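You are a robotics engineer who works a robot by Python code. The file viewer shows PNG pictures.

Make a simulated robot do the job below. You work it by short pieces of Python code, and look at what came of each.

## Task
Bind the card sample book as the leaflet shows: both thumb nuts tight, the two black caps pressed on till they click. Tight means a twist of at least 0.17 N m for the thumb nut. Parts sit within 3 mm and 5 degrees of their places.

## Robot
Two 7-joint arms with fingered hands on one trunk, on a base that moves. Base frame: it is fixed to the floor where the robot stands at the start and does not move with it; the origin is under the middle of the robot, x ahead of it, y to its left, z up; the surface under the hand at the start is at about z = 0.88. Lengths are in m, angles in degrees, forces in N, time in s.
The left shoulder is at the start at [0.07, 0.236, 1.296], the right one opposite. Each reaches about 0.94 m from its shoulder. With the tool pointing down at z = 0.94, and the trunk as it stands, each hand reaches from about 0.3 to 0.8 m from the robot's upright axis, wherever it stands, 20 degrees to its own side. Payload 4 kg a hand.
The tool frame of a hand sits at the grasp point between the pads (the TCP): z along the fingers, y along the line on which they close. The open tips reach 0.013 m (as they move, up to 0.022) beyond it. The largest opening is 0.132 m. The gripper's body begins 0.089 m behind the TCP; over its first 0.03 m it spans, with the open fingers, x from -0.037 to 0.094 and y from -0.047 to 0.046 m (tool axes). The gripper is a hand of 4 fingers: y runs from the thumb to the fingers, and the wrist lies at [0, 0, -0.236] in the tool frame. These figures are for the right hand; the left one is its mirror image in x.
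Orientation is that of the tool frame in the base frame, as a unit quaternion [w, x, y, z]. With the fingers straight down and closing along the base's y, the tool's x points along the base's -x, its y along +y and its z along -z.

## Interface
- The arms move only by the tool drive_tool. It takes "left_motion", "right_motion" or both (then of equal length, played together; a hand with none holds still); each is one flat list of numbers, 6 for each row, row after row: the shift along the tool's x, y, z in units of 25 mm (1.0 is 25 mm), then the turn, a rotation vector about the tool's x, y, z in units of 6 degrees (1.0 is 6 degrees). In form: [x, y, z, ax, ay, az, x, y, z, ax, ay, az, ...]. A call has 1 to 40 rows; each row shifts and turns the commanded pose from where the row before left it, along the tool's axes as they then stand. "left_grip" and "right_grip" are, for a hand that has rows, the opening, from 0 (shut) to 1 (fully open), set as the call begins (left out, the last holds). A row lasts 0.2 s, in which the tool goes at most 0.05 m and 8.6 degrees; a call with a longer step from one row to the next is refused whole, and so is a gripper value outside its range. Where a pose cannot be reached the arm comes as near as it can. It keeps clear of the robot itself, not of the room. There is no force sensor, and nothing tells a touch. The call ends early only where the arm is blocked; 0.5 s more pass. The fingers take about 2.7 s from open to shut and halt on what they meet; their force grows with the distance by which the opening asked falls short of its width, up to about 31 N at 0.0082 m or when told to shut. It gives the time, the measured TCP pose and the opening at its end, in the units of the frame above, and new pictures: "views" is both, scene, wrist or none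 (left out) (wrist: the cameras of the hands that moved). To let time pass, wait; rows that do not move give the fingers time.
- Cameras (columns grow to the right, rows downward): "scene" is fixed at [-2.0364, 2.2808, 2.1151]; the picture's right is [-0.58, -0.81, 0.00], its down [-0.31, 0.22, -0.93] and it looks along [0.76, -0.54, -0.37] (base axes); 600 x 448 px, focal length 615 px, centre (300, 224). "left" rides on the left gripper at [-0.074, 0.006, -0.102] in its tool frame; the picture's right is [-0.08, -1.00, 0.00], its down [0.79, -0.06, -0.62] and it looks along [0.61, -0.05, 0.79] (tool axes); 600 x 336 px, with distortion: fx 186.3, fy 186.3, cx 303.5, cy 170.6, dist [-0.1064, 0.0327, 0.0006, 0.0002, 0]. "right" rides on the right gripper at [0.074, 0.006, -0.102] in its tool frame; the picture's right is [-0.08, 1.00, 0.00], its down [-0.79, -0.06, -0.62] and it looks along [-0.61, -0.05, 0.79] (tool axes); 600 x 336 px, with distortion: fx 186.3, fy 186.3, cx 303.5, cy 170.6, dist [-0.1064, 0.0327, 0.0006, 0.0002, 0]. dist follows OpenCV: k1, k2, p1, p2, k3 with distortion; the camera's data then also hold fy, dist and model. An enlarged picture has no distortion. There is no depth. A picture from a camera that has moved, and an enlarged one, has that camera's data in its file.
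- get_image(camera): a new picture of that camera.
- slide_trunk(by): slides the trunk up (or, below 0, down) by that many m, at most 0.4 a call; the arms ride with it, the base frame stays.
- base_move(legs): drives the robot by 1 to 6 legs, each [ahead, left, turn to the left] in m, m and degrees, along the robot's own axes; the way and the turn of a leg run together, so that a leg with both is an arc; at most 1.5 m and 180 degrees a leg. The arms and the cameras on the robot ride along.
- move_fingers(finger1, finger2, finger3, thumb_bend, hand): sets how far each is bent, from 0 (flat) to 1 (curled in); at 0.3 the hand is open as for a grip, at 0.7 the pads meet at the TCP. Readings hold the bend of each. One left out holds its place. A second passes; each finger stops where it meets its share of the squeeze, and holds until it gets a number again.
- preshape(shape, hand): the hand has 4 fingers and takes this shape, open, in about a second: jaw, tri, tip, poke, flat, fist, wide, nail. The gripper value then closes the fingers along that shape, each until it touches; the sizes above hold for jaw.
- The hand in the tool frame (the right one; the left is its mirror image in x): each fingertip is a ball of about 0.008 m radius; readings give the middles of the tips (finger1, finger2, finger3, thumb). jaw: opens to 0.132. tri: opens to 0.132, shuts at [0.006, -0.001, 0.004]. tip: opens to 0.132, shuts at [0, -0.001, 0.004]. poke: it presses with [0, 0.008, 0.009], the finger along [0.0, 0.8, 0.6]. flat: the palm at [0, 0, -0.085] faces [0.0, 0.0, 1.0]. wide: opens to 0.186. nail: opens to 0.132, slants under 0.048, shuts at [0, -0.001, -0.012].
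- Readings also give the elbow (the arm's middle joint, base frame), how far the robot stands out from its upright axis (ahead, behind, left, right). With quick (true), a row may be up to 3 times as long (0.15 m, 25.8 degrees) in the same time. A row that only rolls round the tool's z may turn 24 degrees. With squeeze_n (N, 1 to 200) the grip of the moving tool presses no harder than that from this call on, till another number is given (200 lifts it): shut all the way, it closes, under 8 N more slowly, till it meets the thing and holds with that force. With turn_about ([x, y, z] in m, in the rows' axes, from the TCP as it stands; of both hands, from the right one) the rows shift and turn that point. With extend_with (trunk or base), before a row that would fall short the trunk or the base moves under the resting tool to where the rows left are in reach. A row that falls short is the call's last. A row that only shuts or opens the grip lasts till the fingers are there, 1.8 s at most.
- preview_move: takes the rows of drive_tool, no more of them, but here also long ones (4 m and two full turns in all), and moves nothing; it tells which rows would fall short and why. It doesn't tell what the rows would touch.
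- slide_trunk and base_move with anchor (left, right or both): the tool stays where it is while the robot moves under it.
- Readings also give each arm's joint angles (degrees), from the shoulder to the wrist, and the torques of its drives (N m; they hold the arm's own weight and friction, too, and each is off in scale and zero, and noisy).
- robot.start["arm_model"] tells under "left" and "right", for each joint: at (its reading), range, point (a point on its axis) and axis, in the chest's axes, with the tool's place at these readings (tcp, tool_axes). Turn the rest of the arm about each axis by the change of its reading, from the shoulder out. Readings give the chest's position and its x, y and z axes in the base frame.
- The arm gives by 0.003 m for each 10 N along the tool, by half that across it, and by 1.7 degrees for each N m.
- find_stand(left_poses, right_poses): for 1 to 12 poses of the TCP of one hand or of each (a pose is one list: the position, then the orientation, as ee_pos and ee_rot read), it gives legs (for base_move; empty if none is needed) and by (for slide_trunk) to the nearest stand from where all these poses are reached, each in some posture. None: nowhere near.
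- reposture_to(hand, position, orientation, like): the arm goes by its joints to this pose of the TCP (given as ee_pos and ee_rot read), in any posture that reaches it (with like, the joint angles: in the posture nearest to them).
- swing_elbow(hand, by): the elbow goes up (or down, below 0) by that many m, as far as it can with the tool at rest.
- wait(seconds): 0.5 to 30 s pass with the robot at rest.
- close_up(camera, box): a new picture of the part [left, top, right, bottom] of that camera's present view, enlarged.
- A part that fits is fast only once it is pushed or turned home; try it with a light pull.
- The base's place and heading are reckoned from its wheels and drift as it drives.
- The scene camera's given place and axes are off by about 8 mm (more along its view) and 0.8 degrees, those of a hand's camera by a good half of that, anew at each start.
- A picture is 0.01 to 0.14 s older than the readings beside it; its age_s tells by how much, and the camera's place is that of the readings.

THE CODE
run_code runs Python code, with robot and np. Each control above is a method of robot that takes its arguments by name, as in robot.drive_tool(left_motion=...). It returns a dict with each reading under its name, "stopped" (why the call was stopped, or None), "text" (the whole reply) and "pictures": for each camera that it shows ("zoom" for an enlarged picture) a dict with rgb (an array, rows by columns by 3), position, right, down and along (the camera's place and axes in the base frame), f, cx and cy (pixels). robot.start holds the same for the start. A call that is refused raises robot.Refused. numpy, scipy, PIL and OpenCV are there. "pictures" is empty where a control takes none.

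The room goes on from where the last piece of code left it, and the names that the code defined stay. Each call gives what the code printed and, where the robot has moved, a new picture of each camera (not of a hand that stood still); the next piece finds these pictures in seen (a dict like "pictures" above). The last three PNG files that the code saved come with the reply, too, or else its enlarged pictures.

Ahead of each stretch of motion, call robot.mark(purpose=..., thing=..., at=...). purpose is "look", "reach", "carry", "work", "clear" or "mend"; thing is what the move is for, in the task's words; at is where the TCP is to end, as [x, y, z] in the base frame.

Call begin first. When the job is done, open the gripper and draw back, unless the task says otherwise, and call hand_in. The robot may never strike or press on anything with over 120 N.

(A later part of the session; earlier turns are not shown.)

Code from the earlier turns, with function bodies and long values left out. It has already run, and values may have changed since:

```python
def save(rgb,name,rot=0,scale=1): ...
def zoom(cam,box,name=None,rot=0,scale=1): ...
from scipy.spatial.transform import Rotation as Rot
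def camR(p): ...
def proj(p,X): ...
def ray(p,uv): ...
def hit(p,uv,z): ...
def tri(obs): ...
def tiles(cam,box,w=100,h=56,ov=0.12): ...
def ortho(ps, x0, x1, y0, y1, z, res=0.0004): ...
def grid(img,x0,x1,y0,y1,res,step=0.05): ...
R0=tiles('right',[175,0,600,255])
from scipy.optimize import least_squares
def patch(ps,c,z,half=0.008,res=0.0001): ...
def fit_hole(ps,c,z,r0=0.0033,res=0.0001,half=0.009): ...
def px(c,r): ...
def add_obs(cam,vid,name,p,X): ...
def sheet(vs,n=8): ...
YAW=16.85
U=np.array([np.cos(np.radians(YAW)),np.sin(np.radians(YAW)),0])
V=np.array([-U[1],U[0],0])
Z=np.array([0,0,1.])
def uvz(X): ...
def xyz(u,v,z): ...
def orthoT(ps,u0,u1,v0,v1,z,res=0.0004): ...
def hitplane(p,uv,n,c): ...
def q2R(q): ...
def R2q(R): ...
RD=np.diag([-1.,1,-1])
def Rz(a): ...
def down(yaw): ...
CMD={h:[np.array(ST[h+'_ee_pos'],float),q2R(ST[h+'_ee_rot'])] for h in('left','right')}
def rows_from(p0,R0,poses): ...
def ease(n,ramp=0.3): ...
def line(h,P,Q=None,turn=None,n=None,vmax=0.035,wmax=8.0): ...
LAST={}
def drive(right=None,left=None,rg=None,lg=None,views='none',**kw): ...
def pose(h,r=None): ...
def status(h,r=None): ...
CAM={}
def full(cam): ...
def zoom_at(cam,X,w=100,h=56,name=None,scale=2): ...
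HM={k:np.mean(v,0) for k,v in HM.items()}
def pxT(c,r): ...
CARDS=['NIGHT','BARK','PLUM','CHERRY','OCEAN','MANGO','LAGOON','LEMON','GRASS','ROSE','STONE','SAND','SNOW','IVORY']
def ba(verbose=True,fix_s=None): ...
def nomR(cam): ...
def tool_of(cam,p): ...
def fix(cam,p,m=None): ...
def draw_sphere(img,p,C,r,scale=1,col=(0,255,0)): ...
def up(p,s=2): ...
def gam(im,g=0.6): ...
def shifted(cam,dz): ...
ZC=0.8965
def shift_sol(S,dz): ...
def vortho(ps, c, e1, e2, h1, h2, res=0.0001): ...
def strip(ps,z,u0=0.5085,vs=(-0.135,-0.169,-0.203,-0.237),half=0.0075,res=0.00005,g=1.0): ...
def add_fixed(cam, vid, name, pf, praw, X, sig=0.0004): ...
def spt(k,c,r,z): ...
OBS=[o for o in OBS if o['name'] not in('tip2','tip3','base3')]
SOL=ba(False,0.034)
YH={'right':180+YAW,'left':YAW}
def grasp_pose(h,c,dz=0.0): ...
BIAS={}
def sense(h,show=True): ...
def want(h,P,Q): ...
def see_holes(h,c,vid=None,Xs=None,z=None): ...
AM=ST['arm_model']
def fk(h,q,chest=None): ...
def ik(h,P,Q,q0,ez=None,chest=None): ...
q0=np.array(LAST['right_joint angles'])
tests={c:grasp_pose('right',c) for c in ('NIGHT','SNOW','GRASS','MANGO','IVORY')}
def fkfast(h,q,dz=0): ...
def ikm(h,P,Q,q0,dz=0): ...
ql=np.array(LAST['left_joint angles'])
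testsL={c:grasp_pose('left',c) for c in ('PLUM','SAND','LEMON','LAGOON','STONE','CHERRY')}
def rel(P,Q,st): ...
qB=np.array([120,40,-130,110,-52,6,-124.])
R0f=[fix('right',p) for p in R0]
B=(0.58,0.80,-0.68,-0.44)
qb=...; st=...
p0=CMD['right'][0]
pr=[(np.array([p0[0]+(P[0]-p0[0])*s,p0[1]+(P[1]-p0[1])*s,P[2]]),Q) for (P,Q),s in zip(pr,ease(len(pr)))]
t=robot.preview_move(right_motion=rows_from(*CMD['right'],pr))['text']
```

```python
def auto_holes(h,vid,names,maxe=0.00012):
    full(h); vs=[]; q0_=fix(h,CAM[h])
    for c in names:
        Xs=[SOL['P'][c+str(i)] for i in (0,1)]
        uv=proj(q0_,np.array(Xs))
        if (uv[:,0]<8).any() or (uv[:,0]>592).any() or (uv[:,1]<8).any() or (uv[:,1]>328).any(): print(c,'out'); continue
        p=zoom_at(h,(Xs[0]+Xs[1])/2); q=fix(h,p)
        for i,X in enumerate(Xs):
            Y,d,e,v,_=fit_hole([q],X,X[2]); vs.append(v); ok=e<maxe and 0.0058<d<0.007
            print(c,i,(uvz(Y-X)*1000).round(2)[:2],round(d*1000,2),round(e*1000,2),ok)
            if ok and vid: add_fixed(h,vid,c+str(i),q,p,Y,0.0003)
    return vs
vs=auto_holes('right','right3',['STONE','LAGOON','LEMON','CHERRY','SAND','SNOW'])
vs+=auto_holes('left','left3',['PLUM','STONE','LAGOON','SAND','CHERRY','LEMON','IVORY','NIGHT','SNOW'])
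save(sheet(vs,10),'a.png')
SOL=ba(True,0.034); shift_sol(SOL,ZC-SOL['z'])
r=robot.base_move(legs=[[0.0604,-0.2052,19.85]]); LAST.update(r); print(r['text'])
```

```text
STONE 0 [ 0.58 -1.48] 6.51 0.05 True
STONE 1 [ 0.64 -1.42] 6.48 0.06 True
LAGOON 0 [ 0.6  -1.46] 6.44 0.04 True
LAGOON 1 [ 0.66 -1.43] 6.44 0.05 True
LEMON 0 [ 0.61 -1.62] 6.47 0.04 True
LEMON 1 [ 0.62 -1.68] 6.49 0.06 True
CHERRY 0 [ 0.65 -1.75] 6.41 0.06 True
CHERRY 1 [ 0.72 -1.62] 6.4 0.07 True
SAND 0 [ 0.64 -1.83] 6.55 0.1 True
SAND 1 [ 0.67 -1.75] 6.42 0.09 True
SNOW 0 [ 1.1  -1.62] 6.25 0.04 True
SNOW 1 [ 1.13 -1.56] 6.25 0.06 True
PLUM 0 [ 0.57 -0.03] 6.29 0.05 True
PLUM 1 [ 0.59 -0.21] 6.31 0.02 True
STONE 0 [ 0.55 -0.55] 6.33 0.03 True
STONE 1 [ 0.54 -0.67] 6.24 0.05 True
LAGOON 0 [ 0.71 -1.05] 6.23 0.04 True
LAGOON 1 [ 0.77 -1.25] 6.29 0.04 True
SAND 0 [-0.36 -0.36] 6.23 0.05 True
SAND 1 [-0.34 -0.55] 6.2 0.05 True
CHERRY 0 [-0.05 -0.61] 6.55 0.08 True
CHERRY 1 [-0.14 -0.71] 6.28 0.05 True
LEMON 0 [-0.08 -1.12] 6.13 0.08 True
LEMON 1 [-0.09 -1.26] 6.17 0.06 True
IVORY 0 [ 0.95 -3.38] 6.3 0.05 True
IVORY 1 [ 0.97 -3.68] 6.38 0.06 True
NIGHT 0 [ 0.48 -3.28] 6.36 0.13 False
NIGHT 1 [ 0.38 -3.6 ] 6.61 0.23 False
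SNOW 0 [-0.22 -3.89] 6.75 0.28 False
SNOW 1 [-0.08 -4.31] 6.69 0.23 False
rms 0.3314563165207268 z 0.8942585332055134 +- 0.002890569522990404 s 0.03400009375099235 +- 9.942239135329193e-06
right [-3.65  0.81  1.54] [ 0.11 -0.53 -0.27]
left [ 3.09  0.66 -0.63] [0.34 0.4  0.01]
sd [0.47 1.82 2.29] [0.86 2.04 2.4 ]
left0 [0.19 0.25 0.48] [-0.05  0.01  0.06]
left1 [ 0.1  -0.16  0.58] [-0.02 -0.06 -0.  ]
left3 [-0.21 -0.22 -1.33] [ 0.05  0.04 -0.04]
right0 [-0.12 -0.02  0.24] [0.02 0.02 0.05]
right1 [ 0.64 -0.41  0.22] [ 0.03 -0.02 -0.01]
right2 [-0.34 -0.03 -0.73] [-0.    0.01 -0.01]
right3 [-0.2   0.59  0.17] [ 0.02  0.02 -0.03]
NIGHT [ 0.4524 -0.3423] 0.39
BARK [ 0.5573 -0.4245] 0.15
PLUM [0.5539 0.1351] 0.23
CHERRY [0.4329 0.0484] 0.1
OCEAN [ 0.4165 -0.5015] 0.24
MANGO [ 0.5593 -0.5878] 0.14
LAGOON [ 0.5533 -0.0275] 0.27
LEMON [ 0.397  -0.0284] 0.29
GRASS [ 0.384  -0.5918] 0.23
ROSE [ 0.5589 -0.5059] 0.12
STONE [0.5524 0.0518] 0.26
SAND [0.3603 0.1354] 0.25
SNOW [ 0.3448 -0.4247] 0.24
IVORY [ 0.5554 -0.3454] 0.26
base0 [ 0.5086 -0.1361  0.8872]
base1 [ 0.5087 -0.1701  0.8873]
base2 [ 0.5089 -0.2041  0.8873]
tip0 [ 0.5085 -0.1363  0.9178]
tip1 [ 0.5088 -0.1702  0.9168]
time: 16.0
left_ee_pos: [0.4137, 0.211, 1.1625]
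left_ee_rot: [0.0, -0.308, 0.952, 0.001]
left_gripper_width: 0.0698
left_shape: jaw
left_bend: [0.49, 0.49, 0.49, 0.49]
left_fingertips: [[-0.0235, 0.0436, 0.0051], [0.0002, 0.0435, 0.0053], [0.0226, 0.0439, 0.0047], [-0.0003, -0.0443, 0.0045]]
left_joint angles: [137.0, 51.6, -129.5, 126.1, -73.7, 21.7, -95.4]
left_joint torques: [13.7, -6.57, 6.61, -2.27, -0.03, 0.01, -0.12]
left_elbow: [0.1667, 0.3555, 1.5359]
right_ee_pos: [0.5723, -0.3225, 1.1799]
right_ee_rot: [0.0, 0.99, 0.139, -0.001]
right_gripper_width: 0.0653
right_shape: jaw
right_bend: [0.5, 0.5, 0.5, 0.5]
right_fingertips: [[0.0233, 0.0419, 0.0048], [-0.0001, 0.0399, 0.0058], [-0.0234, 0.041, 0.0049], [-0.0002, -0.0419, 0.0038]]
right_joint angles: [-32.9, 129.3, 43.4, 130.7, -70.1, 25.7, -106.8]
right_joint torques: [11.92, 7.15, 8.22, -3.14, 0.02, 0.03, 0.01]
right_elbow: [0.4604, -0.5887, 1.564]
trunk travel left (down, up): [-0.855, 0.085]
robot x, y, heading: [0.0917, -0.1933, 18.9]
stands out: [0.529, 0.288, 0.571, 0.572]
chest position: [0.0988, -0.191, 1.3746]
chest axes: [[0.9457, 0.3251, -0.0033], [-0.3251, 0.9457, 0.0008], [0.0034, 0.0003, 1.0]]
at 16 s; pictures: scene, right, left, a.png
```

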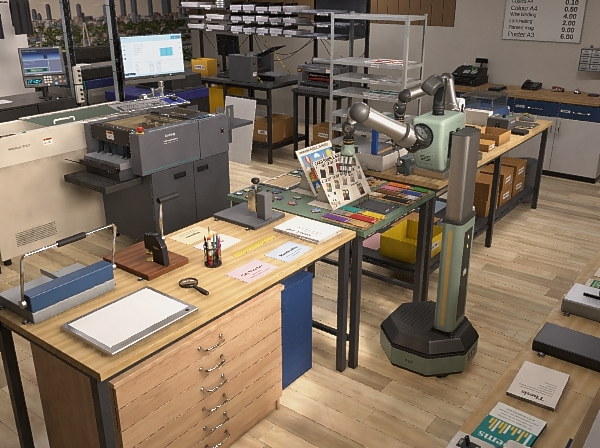

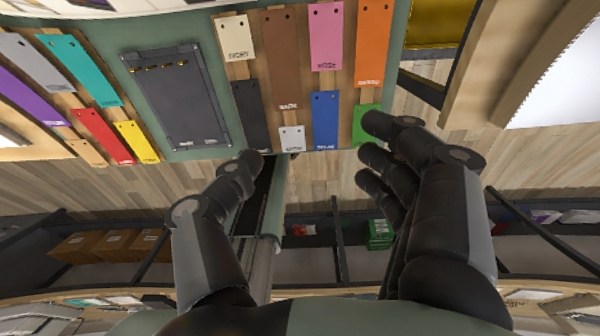

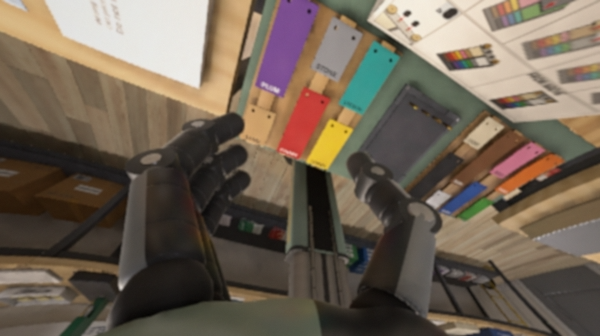

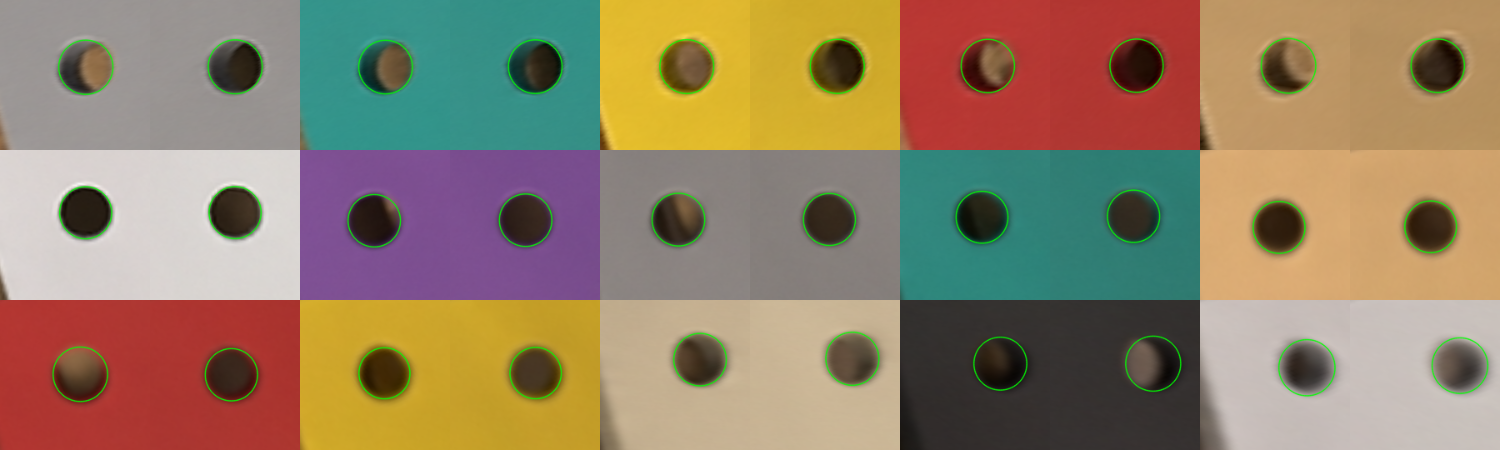

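```python
for o in OBS: o['old']=True
vs=auto_holes('right','right4',['PLUM','STONE','LAGOON','LEMON','CHERRY','SNOW','NIGHT','IVORY','BARK','ROSE','MANGO','OCEAN','GRASS'])
vs+=auto_holes('left','left4',['PLUM','STONE','LAGOON','SAND','CHERRY','LEMON','IVORY','BARK'])
save(sheet(vs,10),'a.png')
PZ={}
for h in('right','left'):
    PZ[h]=zoom_at(h,xyz(0.5086,-0.187,0.915),w=90,h=50)
save(np.vstack([strip([fix(h,PZ[h])],0.920) for h in('right','left')]),'b.png')
```

```text
PLUM out
STONE out
LAGOON 0 [-3.41  6.52] 7.83 0.58 False
LAGOON 1 [ 1.24 -8.18] 6.24 0.08 True
LEMON 0 [ 1.93 -6.63] 6.47 0.1 True
LEMON 1 [ 1.47 -6.5 ] 6.46 0.08 True
CHERRY 0 [ 2.85 -7.05] 6.3 0.11 True
CHERRY 1 [ 2.52 -6.95] 6.37 0.08 True
SNOW 0 [-3.34 -4.82] 6.63 0.1 True
SNOW 1 [-3.76 -4.66] 6.78 0.11 True
NIGHT 0 [-2.25 -6.25] 6.34 0.09 True
NIGHT 1 [-2.75 -6.23] 6.49 0.1 True
IVORY 0 [-2.38  6.99] 6.6 0.46 False
IVORY 1 [-1.7  -3.21] 8.58 0.22 False
BARK 0 [-2.41 -2.9 ] 8.58 0.25 False
BARK 1 [-2.75 -2.85] 8.58 0.22 False
ROSE out
MANGO out
OCEAN 0 [-4.53 -5.54] 6.46 0.06 True
OCEAN 1 [-4.96 -5.37] 6.41 0.09 True
GRASS 0 [-5.57 -5.13] 6.3 0.11 True
GRASS 1 [-5.42 -5.06] 5.17 0.13 False
PLUM out
STONE 0 [ 3.76 -7.58] 6.48 0.09 True
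STONE 1 [ 3.51 -7.67] 6.89 0.23 False
LAGOON 0 [ 2.5  -7.24] 5.85 0.07 True
LAGOON 1 [ 1.95 -7.23] 5.92 0.07 True
SAND 0 [ 4.68 -4.55] 6.3 0.09 True
SAND 1 [ 4.13 -4.59] 6.25 0.09 True
CHERRY 0 [ 3.6  -5.66] 6.44 0.07 True
CHERRY 1 [ 3.07 -5.57] 6.19 0.05 True
LEMON 0 [ 2.34 -5.23] 6.07 0.06 True
LEMON 1 [ 1.83 -5.2 ] 6.15 0.08 True
IVORY 0 [-2.33 -6.79] 6.09 0.19 False
IVORY 1 [-2.87 -6.77] 6.24 0.23 False
BARK 0 [-3.32 -6.29] 6.1 0.16 False
BARK 1 [-3.66 -5.34] 6.43 0.27 False
at 16 s; pictures: a.png, b.png
```

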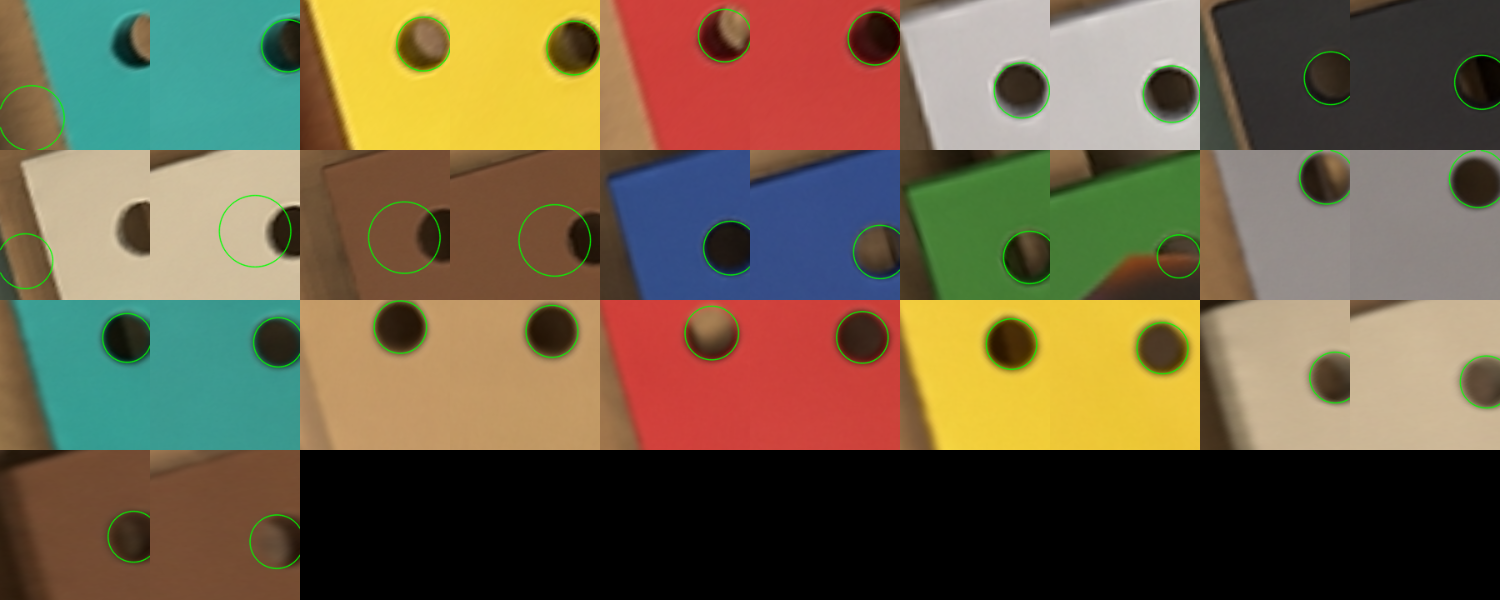

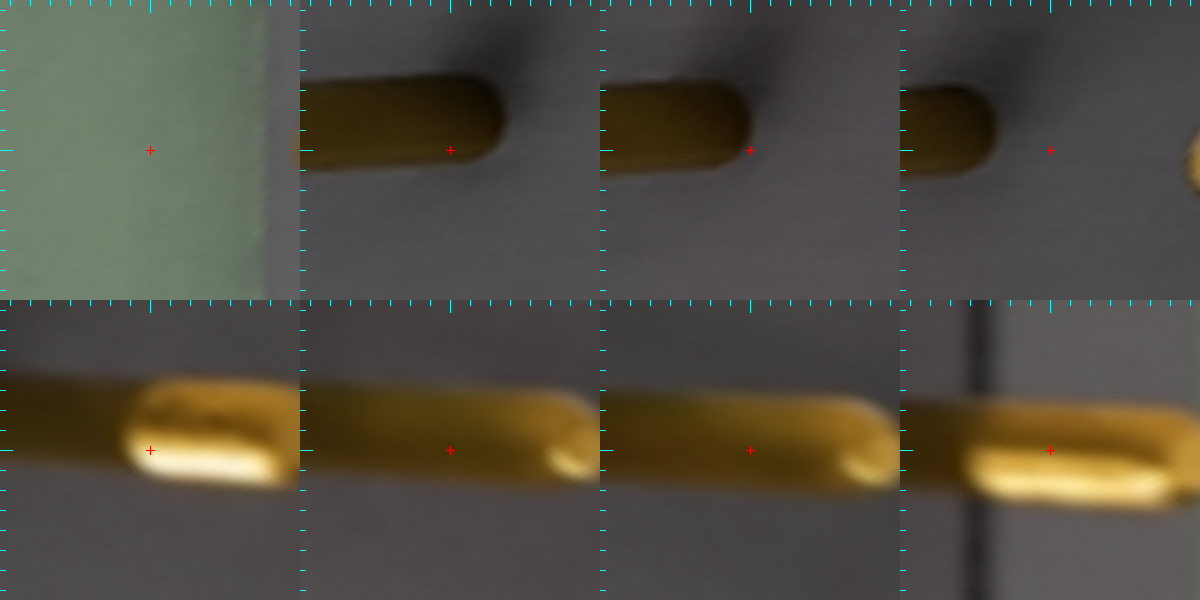

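```python
new=[o for o in OBS if not o.get('old')]; OBS=[o for o in OBS if o.get('old')]
A=[];Bq=[]
for o in new:
    a=SOL['m'][o['cam']]; O=o['o']+o['R'].T@a[:3]; d=o['R'].T@Rot.from_rotvec(a[3:]).as_matrix()@o['d']
    Bq.append(O+d*(ZC-O[2])/d[2]); A.append(SOL['P'][o['name']])
A=np.array(A);Bq=np.array(Bq)
s=least_squares(lambda x:((A@Rz(x[2]).T+[x[0],x[1],0])-Bq)[:,:2].ravel(),[0,0,0]); print(s.x,np.std(s.fun))
ORG=np.zeros(3)
def uvz(X): X=np.asarray(X); return np.stack([X@U,X@V,X[...,2]],-1)      # vectors
def tab(X): return uvz(np.asarray(X)-ORG)                                  # points
def xyz(u,v,z): return ORG+u*U+v*V+z*Z
def apply_drift(x):
    global ORG,U,V,YAW,YH
    Rd=Rz(x[2]); t=np.array([x[0],x[1],0])
    for o in OBS: o['o']=Rd@o['o']+t; o['R']=o['R']@Rd.T
    for D in (SOL['P'],HM):
        for k in D: D[k]=Rd@D[k]+t
    ORG=Rd@ORG+t; U=Rd@U; V=Rd@V; YAW+=x[2]; YH={'right':180+YAW,'left':YAW}
apply_drift(s.x); print(YAW,ORG)
def orthoT(ps,u0,u1,v0,v1,z,res=0.0004):
    T=np.array([U,V,Z]); qs=[]
    for p in ps:
        q=dict(p)
        for k in ('right','down','along'): q[k]=T@np.asarray(p[k])
        q['position']=tab(p['position']); qs.append(q)
    return ortho(qs,u0,u1,v0,v1,z,res)
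vs=auto_holes('right','right4',['LAGOON','LEMON','CHERRY','SNOW','NIGHT','IVORY','BARK','OCEAN'])
vs+=auto_holes('left','left4',['STONE','LAGOON','SAND','CHERRY','LEMON','IVORY','BARK'])
save(np.vstack([strip([fix(h,PZ[h])],0.920) for h in('right','left')]),'b.png')
```

```text
[ 2.29041499e-03  7.52164179e-04 -8.09741750e-01] 0.00040115411559940383
16.0402582499339 [0.00229041 0.00075216 0.        ]
LAGOON 0 [-0.53 -0.79] 6.46 0.06 True
LAGOON 1 [-0.49 -0.62] 6.42 0.07 True
LEMON 0 [-0.11 -0.9 ] 6.46 0.07 True
LEMON 1 [-0.07 -0.76] 6.5 0.07 True
CHERRY 0 [-0.35 -1.19] 6.43 0.08 True
CHERRY 1 [-0.23 -0.99] 6.4 0.06 True
SNOW 0 [-0.03 -0.07] 6.5 0.04 True
SNOW 1 [-0.03 -0.03] 6.49 0.08 True
NIGHT 0 [-0.06 -0.02] 6.61 0.07 True
NIGHT 1 [-0.1   0.12] 6.51 0.05 True
IVORY 0 [-0.43  0.16] 6.46 0.05 True
IVORY 1 [-0.39  0.22] 6.42 0.05 True
BARK 0 [-0.2   0.35] 6.31 0.05 True
BARK 1 [-0.08  0.36] 6.33 0.05 True
OCEAN 0 [0.08 0.23] 6.43 0.05 True
OCEAN 1 [0.1  0.32] 6.49 0.04 True
STONE 0 [0.37 0.27] 6.26 0.03 True
STONE 1 [0.3  0.33] 6.1 0.05 True
LAGOON 0 [0.22 0.31] 6.14 0.05 True
LAGOON 1 [0.2  0.33] 6.17 0.06 True
SAND 0 [0.22 0.52] 6.25 0.05 True
SAND 1 [0.19 0.52] 6.17 0.03 True
CHERRY 0 [0.32 0.43] 6.47 0.05 True
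CHERRY 1 [0.24 0.49] 6.21 0.05 True
LEMON 0 [0.21 0.39] 6.08 0.05 True
LEMON 1 [0.18 0.48] 6.13 0.08 True
IVORY 0 [-0.05  0.94] 6.24 0.09 True
IVORY 1 [-0.08  1.13] 6.23 0.08 True
BARK 0 [0.09 1.23] 6.3 0.16 False
BARK 1 [-0.02  1.74] 6.6 0.22 False
at 16 s; pictures: b.png
```

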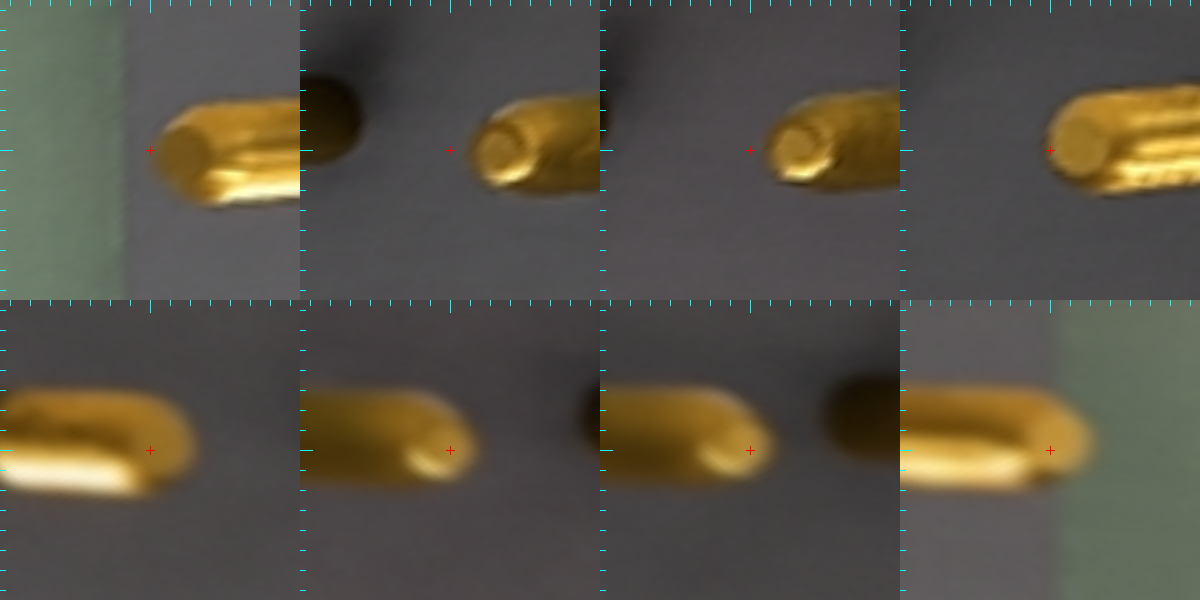

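```python
for h,vid,tips in(('right','right4',{0:(182,153),1:(499,149),2:(796,146),3:(1081,146)}),('left','left4',{0:(162,146),1:(451,147),2:(746,144),3:(1060,140)})):
    for k,q in tips.items():
        X=spt(k,*q,0.920); HM['tip%d'%k]=X; add_fixed(h,vid,'tip%d'%k,fix(h,PZ[h]),PZ[h],X,0.0005)
for k in HM:
    if k[:-1] in CARDS: HM[k]=HM[k]
_uvz=uvz
def ba2():
    global uvz,SOL
    S=ba(False,0.034); shift_sol(S,ZC-S['z']); SOL=S
    for k in sorted(S['P']):
        if k[:3] in('tip','bas'): print(k,tab(S['P'][k]).round(4))
    for k,a in S['m'].items(): print(k,(a[:3]*1000).round(2),np.degrees(a[3:]).round(2))
    print({c:(round(float(v[0]),4),round(float(v[1]),4),round(float(np.degrees(v[2])),2)) for c,v in S['C'].items()})
ba2()
bx,by,bh=LAST['robot x, y, heading']
def relb(P,Q): Rb=Rz(bh); return Rb.T@(P-np.array([bx,by,0])),Rb.T@Q
P,Q=xyz(0.40,-0.37,1.17),down(YH['right'])
q,e,mg,el=ikm('right',*relb(P,Q),qB,0.08); print(q.round(0),e,mg,el)
for c in('NIGHT','SNOW','GRASS','MANGO'): print(c,[np.round(x,2) for x in ikm('right',*relb(*grasp_pose('right',c)),qB,0.08)])
robot.mark(purpose='reach',thing='NIGHT card',at=list(xyz(0.397,-0.342,0.90)))
r=robot.reposture_to(hand='right',position=[float(x) for x in P],orientation=[float(x) for x in R2q(Q)],like=[float(x) for x in q]); LAST.update(r); print(r['text'])
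CMD['right']=[P,Q]
```

```text
base0 [ 0.5086 -0.1359  0.8894]
base1 [ 0.5087 -0.17    0.8895]
base2 [ 0.5089 -0.2039  0.8895]
tip0 [ 0.5086 -0.136   0.92  ]
tip1 [ 0.5087 -0.1701  0.919 ]
tip2 [ 0.5088 -0.2042  0.919 ]
tip3 [ 0.5089 -0.2382  0.9198]
right [-3.56  2.24 -0.33] [ 0.11 -0.55 -0.28]
left [ 2.81  1.88 -2.44] [0.31 0.42 0.01]
{'NIGHT': (0.4524, -0.3422, 0.39), 'BARK': (0.5574, -0.4243, 0.25), 'PLUM': (0.5539, 0.1353, 0.23), 'CHERRY': (0.4329, 0.0486, 0.09), 'OCEAN': (0.4165, -0.5014, 0.24), 'MANGO': (0.5593, -0.5876, 0.15), 'LAGOON': (0.5533, -0.0273, 0.27), 'LEMON': (0.397, -0.0283, 0.28), 'GRASS': (0.384, -0.5917, 0.24), 'ROSE': (0.559, -0.5057, 0.12), 'STONE': (0.5525, 0.052, 0.24), 'SAND': (0.3603, 0.1356, 0.24), 'SNOW': (0.3448, -0.4246, 0.23), 'IVORY': (0.5554, -0.3452, 0.26)}
[ 139.   40. -123.  140.  -63.   25.  -82.] 0.011430537197448505 3.9651931865629706 [ 0.26886511 -0.4360737   1.58060516]
NIGHT [array([  88.17,   31.94, -123.21,  122.22,  -60.87,  -18.63,  -91.72]), np.float64(0.0), np.float64(21.78), array([ 0.38, -0.4 ,  1.35])]
SNOW [array([  82.25,   51.15, -123.53,  135.6 ,  -63.45,  -30.68,  -98.89]), np.float64(0.01), np.float64(8.4), array([ 0.3 , -0.49,  1.33])]
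GRASS [array([  82.31,   84.93, -119.14,  126.44,  -59.46,  -21.3 , -141.58]), np.float64(0.0), np.float64(17.56), array([ 0.13, -0.58,  1.35])]
MANGO [array([  89.78,   63.21, -121.08,  100.6 ,  -59.3 ,   -5.46, -141.4 ]), np.float64(0.0), np.float64(24.7), array([ 0.25, -0.53,  1.36])]
Traceback (most recent call last):
  File "code26", line 22, in <module>
    r=robot.reposture_to(hand='right',position=[float(x) for x in P],orientation=[float(x) for x in R2q(Q)],like=[float(x) for x in q]); LAST.update(r); print(r['text'])
Refused: it found no way there; nothing moved
at 16 s; pictures: scene
```

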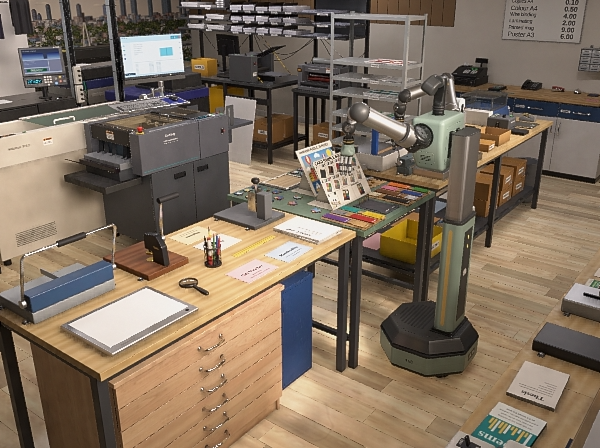

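```python
qn=np.array(LAST['right_joint angles'])
def tow(p): return tab(Rz(bh)@p+np.array([bx,by,0]))
def pathdev(qa,qb,n=21):
    Ps=np.array([fkfast('right',qa+(qb-qa)*s,0.08)[0] for s in np.linspace(0,1,n)])
    a,b=Ps[0],Ps[-1]; L=b-a; t=np.clip((Ps-a)@L/(L@L+1e-12),0,1)
    return np.linalg.norm(Ps-(a+t[:,None]*L),axis=1).max(),min(a[2],b[2])-Ps[:,2].min(),Ps
print(pathdev(qn,q)[:2]); print(np.array([tow(p) for p in pathdev(qn,q,9)[2]]).round(2))
def ikfix(h,P,Q,q0,j,val,dz=0.08):
    rg=np.array(AM[h]['range'])
    def f(q):
        p,R,el=fkfast(h,q,dz); E=R@Q.T
        return np.r_[(p-P)*1000,np.array([E[2,1]-E[1,2],E[0,2]-E[2,0],E[1,0]-E[0,1]])*90,(q[j]-val)*0.1,(q-q0)*0.0005]
    s=least_squares(f,np.clip(q0,rg[:,0]+.1,rg[:,1]-.1),bounds=(rg[:,0],rg[:,1]),max_nfev=60); return s.x,np.linalg.norm(s.fun[:7])
out=[]
for u in(0.36,0.42,0.48):
  for v in(-0.4,-0.5,-0.6,-0.7):
    for z in(1.0,1.06,1.12):
      for q1 in(60,80,100,120):
        qq,e=ikfix('right',*relb(xyz(u,v,z),down(YH['right'])),np.array([q1,60,-120,120,-60,0,-110.]),0,q1)
        if e<0.5 and qq[1]<88:
            d,s_,_=pathdev(qn,qq,13); out.append((round(d,3),round(s_,3),u,v,z,qq.round(0)))
out.sort(key=lambda x:x[0]+2*max(0,x[1]-0.04))
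for o in out[:20]: print(o)
```

```text
(np.float64(0.08068913955179263), np.float64(0.00429374122529258))
[[ 0.45 -0.47  1.18]
 [ 0.45 -0.53  1.2 ]
 [ 0.43 -0.53  1.19]
 [ 0.43 -0.48  1.18]
 [ 0.43 -0.41  1.18]
 [ 0.41 -0.33  1.18]
 [ 0.39 -0.29  1.18]
 [ 0.38 -0.31  1.17]
 [ 0.4  -0.37  1.17]]
(np.float64(0.095), np.float64(0.001), 0.42, -0.4, 1.06, array([ 120.,   44., -128.,  136.,  -64.,    4.,  -91.]))
(np.float64(0.095), np.float64(0.004), 0.42, -0.4, 1.12, array([ 120.,   48., -113.,  137.,  -76.,   13.,  -91.]))
(np.float64(0.097), np.float64(0.006), 0.48, -0.4, 1.06, array([ 120.,   40., -130.,  124.,  -62.,    9.,  -99.]))
(np.float64(0.1), np.float64(0.01), 0.48, -0.4, 1.12, array([ 120.,   45., -117.,  124.,  -74.,   15., -100.]))
(np.float64(0.107), np.float64(0.008), 0.48, -0.7, 1.06, array([ 121.,   81., -126.,  103.,  -84.,    3., -156.]))
(np.float64(0.109), np.float64(0.009), 0.48, -0.5, 1.0, array([ 120.,   51., -144.,  120.,  -56.,    2., -116.]))
(np.float64(0.11), np.float64(0.011), 0.42, -0.5, 1.12, array([ 124.,   67., -117.,  136.,  -84.,   12., -110.]))
(np.float64(0.111), np.float64(0.009), 0.48, -0.6, 1.06, array([ 120.,   72., -127.,  115.,  -79.,    5., -137.]))
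(np.float64(0.113), np.float64(0.0), 0.36, -0.4, 1.0, array([ 100.,   47., -118.,  142.,  -71.,  -12.,  -86.]))
(np.float64(0.114), np.float64(0.003), 0.42, -0.5, 1.0, array([ 120.,   59., -142.,  131.,  -61.,   -5., -113.]))
(np.float64(0.114), np.float64(0.007), 0.48, -0.6, 1.0, array([ 120.,   68., -140.,  113.,  -66.,    1., -136.]))
(np.float64(0.115), np.float64(0.001), 0.42, -0.4, 1.06, array([ 100.,   50., -103.,  135.,  -82.,    1.,  -93.]))
(np.float64(0.116), np.float64(0.005), 0.48, -0.7, 1.0, array([ 120.,   78., -137.,  101.,  -72.,    2., -156.]))
(np.float64(0.118), np.float64(0.0), 0.36, -0.5, 1.0, array([ 120.,   65., -142.,  141.,  -65.,  -11., -109.]))
(np.float64(0.118), np.float64(0.005), 0.42, -0.5, 1.06, array([ 120.,   65., -127.,  134.,  -75.,    3., -111.]))
(np.float64(0.118), np.float64(0.009), 0.48, -0.5, 1.06, array([ 120.,   58., -129.,  123.,  -71.,    6., -117.]))
(np.float64(0.118), np.float64(0.018), 0.48, -0.5, 1.12, array([ 120.,   61., -116.,  123.,  -83.,   12., -117.]))
(np.float64(0.119), np.float64(0.0), 0.42, -0.4, 1.0, array([ 100.,   47., -116.,  131.,  -71.,   -7.,  -96.]))
(np.float64(0.12), np.float64(0.005), 0.48, -0.4, 1.06, array([ 100.,   47., -103.,  122.,  -81.,    3., -103.]))
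(np.float64(0.121), np.float64(0.0), 0.48, -0.7, 1.0, array([  62.,   81.,  -69.,   99.,  -84.,   -5., -160.]))
at 16 s; pictures: none, as the robot has not moved
```

```python
for (u,v,z,q1) in ((0.43,-0.37,1.06,112),(0.46,-0.42,1.08,110),(0.46,-0.50,1.06,105),(0.48,-0.60,1.04,100)):
    P,Q=xyz(u,v,z),down(YH['right'])
    q,e=ikfix('right',*relb(P,Q),np.array([q1,60,-120,120,-60,0,-110.]),0,q1); print(q.round(0),e,pathdev(qn,q)[:2])
    try:
        r=robot.reposture_to(hand='right',position=[float(x) for x in P],orientation=[float(x) for x in R2q(Q)],like=[float(x) for x in q]); LAST.update(r); print(r['text'])
        CMD['right']=[P,Q]; break
    except robot.Refused as ex: print('refused',ex)
```

```text
[ 112.   41. -117.  132.  -70.    4.  -89.] 6.348041412215253e-06 (np.float64(0.09601663822070607), np.float64(0.0010478951240264767))
time: 22.1
left_ee_pos: [0.4135, 0.2126, 1.1607]
left_ee_rot: [0.0, -0.308, 0.952, 0.0]
left_gripper_width: 0.0698
left_shape: jaw
left_bend: [0.49, 0.49, 0.49, 0.49]
left_fingertips: [[-0.0235, 0.0436, 0.0051], [0.0002, 0.0435, 0.0053], [0.0226, 0.0439, 0.0047], [-0.0003, -0.0443, 0.0045]]
left_joint angles: [136.9, 51.6, -129.5, 126.1, -73.6, 21.5, -95.3]
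left_joint torques: [13.8, -6.67, 6.63, -2.51, 0.0, 0.11, -0.16]
left_elbow: [0.1631, 0.3575, 1.5336]
right_ee_pos: [0.5179, -0.236, 1.0601]
right_ee_rot: [0.0, 0.99, 0.139, -0.001]
right_gripper_width: 0.0653
right_shape: jaw
right_bend: [0.5, 0.5, 0.5, 0.5]
right_fingertips: [[0.0233, 0.0419, 0.0048], [-0.0001, 0.0399, 0.0058], [-0.0234, 0.041, 0.0049], [-0.0002, -0.0419, 0.0038]]
right_joint angles: [115.0, 40.1, -120.7, 133.5, -66.9, 4.5, -88.0]
right_joint torques: [15.01, -2.21, 8.24, -0.89, 0.08, 0.18, 0.03]
right_elbow: [0.5526, -0.4972, 1.4804]
trunk travel left (down, up): [-0.855, 0.085]
robot x, y, heading: [0.0916, -0.1932, 18.9]
stands out: [0.529, 0.288, 0.573, 0.518]
chest position: [0.0976, -0.1905, 1.3766]
chest axes: [[0.9456, 0.3253, -0.0031], [-0.3253, 0.9456, -0.0002], [0.0029, 0.0012, 1.0]]
at 22 s; pictures: scene, right
```

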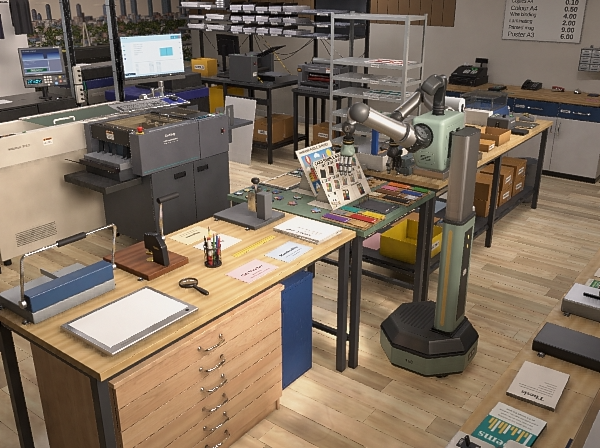

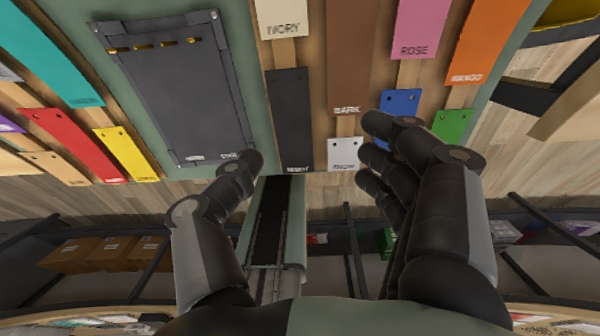

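```python
def resync(h):
    p=full(h); P1,R1_=tool_of(h,p); P2,R2=pose(h)
    yaw=np.degrees(Rot.from_matrix(R1_@RD.T).as_euler('zyx')[0])
    CMD[h]=[(P1+P2)/2,down(yaw)]
resync('left')
def solve_view(h,obs,sp=0.001,sr=0.12):
    # obs: list of (model point, corrected picture, seen point); gives the true tool pose and the corrected camera
    q=obs[0][1]; O=q['position']
    def f(b):
        Rb=Rot.from_rotvec(b[3:]).as_matrix(); out=[]
        for X,_,Y in obs:
            d=Rb@(Y-O); d/=np.linalg.norm(d); e=X-O-b[:3]; e/=np.linalg.norm(e); out+=list((d-e)/0.0005)
        return np.r_[out,b[:3]/sp,b[3:]/np.radians(sr)]
    s=least_squares(f,np.zeros(6),x_scale=0.001,loss='soft_l1'); return s.x,np.sqrt(np.mean(s.fun[:-6]**2))
VB={}
def fixv(h,p):
    q=fix(h,p); b=VB[h]; Rb=Rot.from_rotvec(b[3:]).as_matrix(); q['position']=q['position']+b[:3]
    for k in('right','down','along'): q[k]=Rb@q[k]
    return q
def true_tool(h,show=True):
    P,R=tool_of(h,CAM[h]); b=VB[h]; Rb=Rot.from_rotvec(b[3:]).as_matrix(); O=fix(h,CAM[h])['position']
    P=O+b[:3]+Rb@(P-O); R=Rb@R
    BIAS[h]=(P-CMD[h][0],R@CMD[h][1].T)
    if show: print(h,'true tcp',tab(P).round(4),'bias',(uvz(BIAS[h][0])*1000).round(2),uvz(np.degrees(Rot.from_matrix(BIAS[h][1]).as_rotvec())).round(2),'tilt',uvz(np.degrees(Rot.from_matrix(R@down(YH[h]).T).as_rotvec())).round(2),'| view corr',(uvz(b[:3])*1000).round(2),uvz(np.degrees(b[3:])).round(2))
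    return P,R
def hole_obs(h,names,verbose=False):
    obs=[];vs=[]; q0_=fix(h,CAM[h])
    for c in names:
        Xs=[SOL['P'][c+str(i)] for i in (0,1)]; uv=proj(q0_,np.array(Xs))
        if (uv[:,0]<8).any() or (uv[:,0]>592).any() or (uv[:,1]<8).any() or (uv[:,1]>328).any(): continue
        q=fix(h,zoom_at(h,(Xs[0]+Xs[1])/2))
        for i,X in enumerate(Xs):
            Y,d,e,v,_=fit_hole([q],X,X[2]); vs.append(v); ok=e<0.00012 and 0.0058<d<0.007
            if verbose: print(c,i,(uvz(Y-X)*1000).round(2)[:2],round(d*1000,2),round(e*1000,2),ok)
            if ok: obs.append((X,q,Y))
    return obs,vs
def localize(h,names,verbose=False):
    full(h); obs,vs=hole_obs(h,names,verbose); VB[h],e=solve_view(h,obs); print('n',len(obs),'rms',round(e,2)); return true_tool(h)
localize('right',['NIGHT','SNOW','LEMON','CHERRY','SAND'])
P,Q=grasp_pose('right','NIGHT',0.014)
r=drive(line('right',*want('right',P,Q),vmax=0.03)); status('right')
localize('right',['NIGHT','OCEAN'],True)
```

```text
n 10 rms 0.18
right true tcp [ 0.43   -0.369   1.0594] bias [-0.05  1.04 -0.57] [0.13 0.29 0.05] tilt [0.13 0.29 0.05] | view corr [ 0.28 -0.36  0.24] [ 0.   -0.01 -0.03]
right t 24.1 uvz [ 0.399  -0.3428  0.9163] err mm [-0.8  0.3  1.7] rot err [-0.02  0.08 -0.17] w 0.0653
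  tips [[0.0233, 0.0419, 0.0048], [-0.0001, 0.0399, 0.0058], [-0.0234, 0.041, 0.0049], [-0.0002, -0.0419, 0.0038]] q [93.6, 30.7, -126.7, 125.9, -58.9, -17.4, -87.8] tq [15.7, -0.1, 7.38, 1.41, 0.16, -0.05, -0.08]
NIGHT 0 [-0.21 -1.58] 6.44 0.03 True
NIGHT 1 [-0.24 -1.42] 6.39 0.06 True
OCEAN 0 [ 0.01 -0.01] 6.61 0.06 True
OCEAN 1 [0.05 0.33] 6.58 0.08 True
n 4 rms 0.35
right true tcp [ 0.3969 -0.3416  0.9146] bias [-0.49  1.57  0.05] [-0.14  0.02 -0.19] tilt [-0.26 -0.27  0.15] | view corr [0.42 1.74 0.88] [-0.11  0.03  0.06]
at 24 s; pictures: scene, right, 198_zoom.png, 201_zoom.png, 202_zoom.png
```

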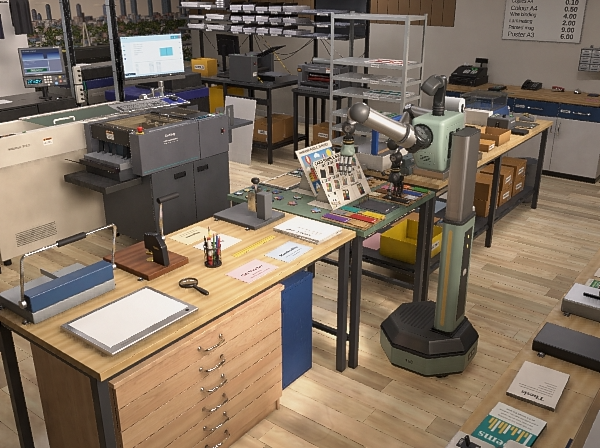

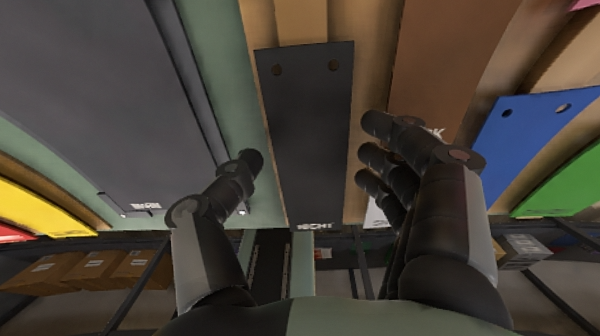

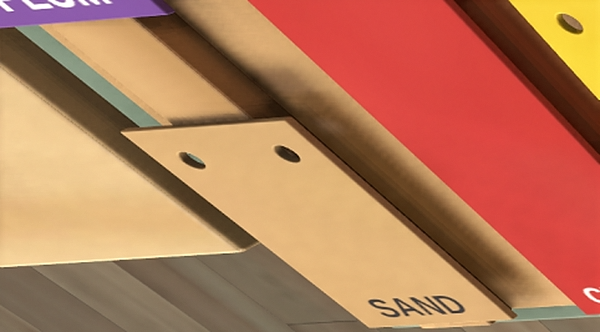

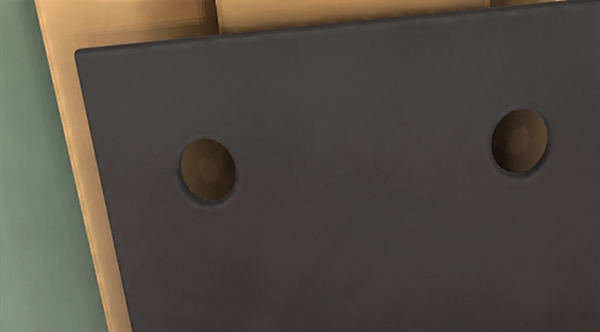

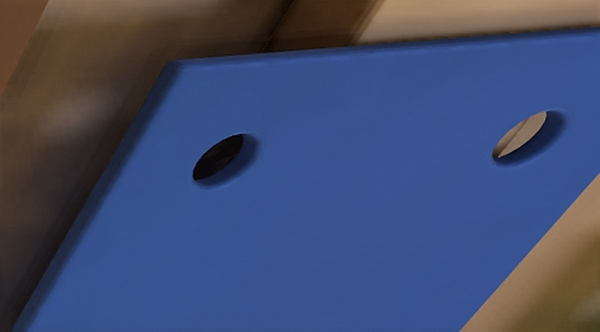

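```python
P,Q=grasp_pose('right','NIGHT',0.0)
Pc,Qc=want('right',P,Q)
r=drive(line('right',Pc,CMD['right'][1],n=3))
def hold(h,n=1): return [(CMD[h][0].copy(),CMD[h][1].copy())]*n
r=drive(hold('right',1),rg=0.0,squeeze_n=10); status('right')
localize('right',['NIGHT','OCEAN'],True)
p=zoom('right',[215,90,435,215]); save(gam(up(p,2)),'a.png')
```

```text
right t 26.1 uvz [ 0.4007 -0.344   0.9005] err mm [ 0.5 -0.4  0.5] rot err [-0.02  0.08 -0.17] w 0.0535
  tips [[0.023, 0.0337, 0.005], [0.0006, 0.0333, 0.0044], [-0.0232, 0.0335, 0.0058], [0.0003, -0.0372, 0.0041]] q [91.8, 30.5, -127.4, 124.1, -57.8, -18.6, -89.3] tq [15.75, 0.17, 6.75, 1.9, -0.03, 0.05, -0.06]
NIGHT 0 [-0.34  1.22] 6.44 0.03 True
NIGHT 1 [-0.4   1.32] 6.43 0.07 True
n 2 rms 0.18
right true tcp [ 0.3978 -0.3436  0.9006] bias [-0.09  0.17  0.66] [ 0.05 -0.   -0.19] tilt [-0.08 -0.29  0.15] | view corr [ 0.4  -1.23  0.3 ] [-0.02 -0.01  0.05]
at 26 s; pictures: scene, right, a.png
```

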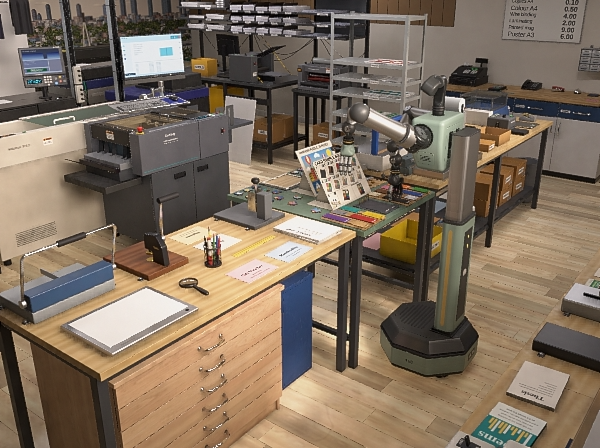

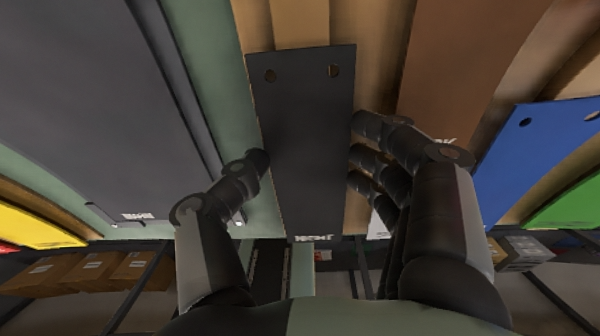

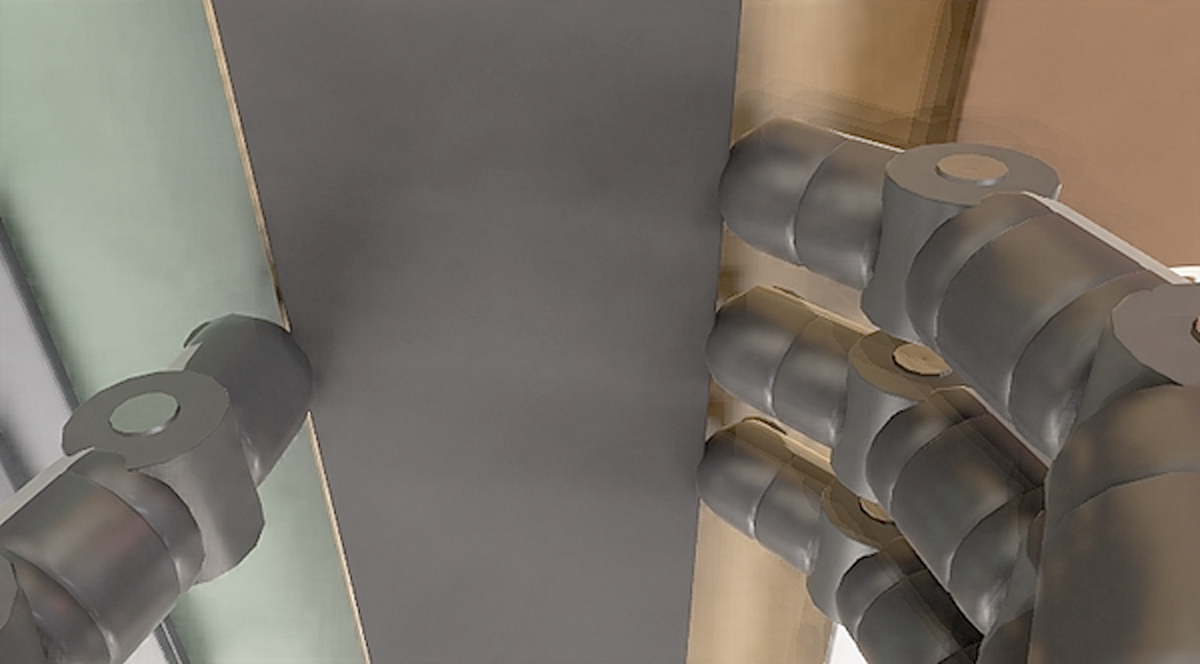

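```python
TIP=[xyz(0.5086+0.0001*k,-0.1360-0.03405*k,z) for k,z in enumerate((0.920,0.919,0.919,0.920))]
ZB=0.8895; TH=0.002
def arc(h,P,Q,top,vmax=0.03,wmax=7.5,up0=None,up1=None):
    # smooth path: leaves upward, arrives downward, passes at the height top
    p0,R0=CMD[h]; P=np.asarray(P,float); w=Q if isinstance(Q,(int,float)) else None
    w=np.radians(w)*Z if w is not None else Rot.from_matrix(Q@R0.T).as_rotvec()
    D=P-p0; D[2]=0; L=np.linalg.norm(D); e=D/max(L,1e-9)
    a=np.array([p0[0],p0[1],top]); b=np.array([P[0],P[1],top]); h0=top-p0[2]; h1=top-P[2]
    r0=min(max(h0-(0.012 if up0 is None else up0),0),L/2); r1=min(max(h1-(0.004 if up1 is None else up1),0),L/2)
    t=np.linspace(0,1,30)[:,None]
    def bez(A,B,C): return (1-t)**2*A+2*t*(1-t)*B+t*t*C
    pts=np.vstack([p0,bez(a-r0*Z,a,a+e*r0),bez(b-e*r1,b,b-r1*Z),P])
    s=np.r_[0,np.cumsum(np.linalg.norm(np.diff(pts,axis=0),axis=1)+1e-9)]
    f=((pts-p0)@e)/L if L>0.01 else s/s[-1]
    for n in range(2,41):
        ss=ease(n,0.35)*s[-1]; PP=np.stack([np.interp(ss,s,pts[:,k]) for k in range(3)],1); ff=np.interp(ss,s,f)
        if np.diff(np.r_[0,ss]).max()<=vmax and np.diff(np.r_[0,ff]).max()*np.degrees(np.linalg.norm(w))<=wmax: break
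    return [(p,Rot.from_rotvec(x*w).as_matrix()@R0) for p,x in zip(PP,ff)]
HELD={}
def held_from(h,Xs):
    P,R=true_tool(h,False); HELD[h]=np.array([R.T@(X-P) for X in Xs]); print('held',(HELD[h]*1000).round(2).tolist())
def place_pose(h,k,ztop,yawoff=0.0):
    # tool pose that puts the held holes over posts k, k+1 with the card's top at ztop
    A,B=HELD[h]; Q=down(YH[h]); d=Q@(A-B); t=TIP[k]-TIP[k+1]
    a=np.degrees(np.arctan2(t[1],t[0])-np.arctan2(d[1],d[0])); a=(a+180)%360-180; Q=down(YH[h]+a+yawoff)
    M=(TIP[k]+TIP[k+1])/2; M=np.array([M[0],M[1],ztop]); return M-Q@((A+B)/2),Q
held_from('right',[SOL['P']['NIGHT0'],SOL['P']['NIGHT1']])
BIAS['right']=(uvz(np.zeros(3))+(-0.0002*U+0.001*V+0.0002*Z),Rot.from_rotvec(np.radians(-0.15)*Z).as_matrix())
P,Q=place_pose('right',2,0.927)
robot.mark(purpose='carry',thing='NIGHT card',at=list(place_pose('right',2,0.900)[0]))
pr=arc('right',*want('right',P,Q),0.948,vmax=0.025); print(len(pr))
r=drive(pr); status('right')
full('right')
Z2=[zoom_at('right',(TIP[k]+TIP[k+1])/2) for k in(2,0)]
save(np.vstack([gam(up(p,1.6),0.8) for p in Z2]),'a.png')
```

```text
held [[54.5, -18.27, 4.37], [54.65, 15.73, 4.41]]
12
right t 29.5 uvz [ 0.4573 -0.2236  0.9313] err mm [ 0.4 -0.3  0.1] rot err [ 0.13  0.1  -0.02] w 0.0435
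  tips [[0.0227, 0.0295, 0.0049], [-0.0002, 0.0287, 0.0047], [-0.0224, 0.0284, 0.0052], [0.0009, -0.0293, 0.0033]] q [93.9, 12.7, -118.8, 108.3, -62.0, -5.0, -83.7] tq [18.19, 0.96, 8.95, 0.6, 0.17, 0.0, -0.16]
at 30 s; pictures: scene, right, a.png
```

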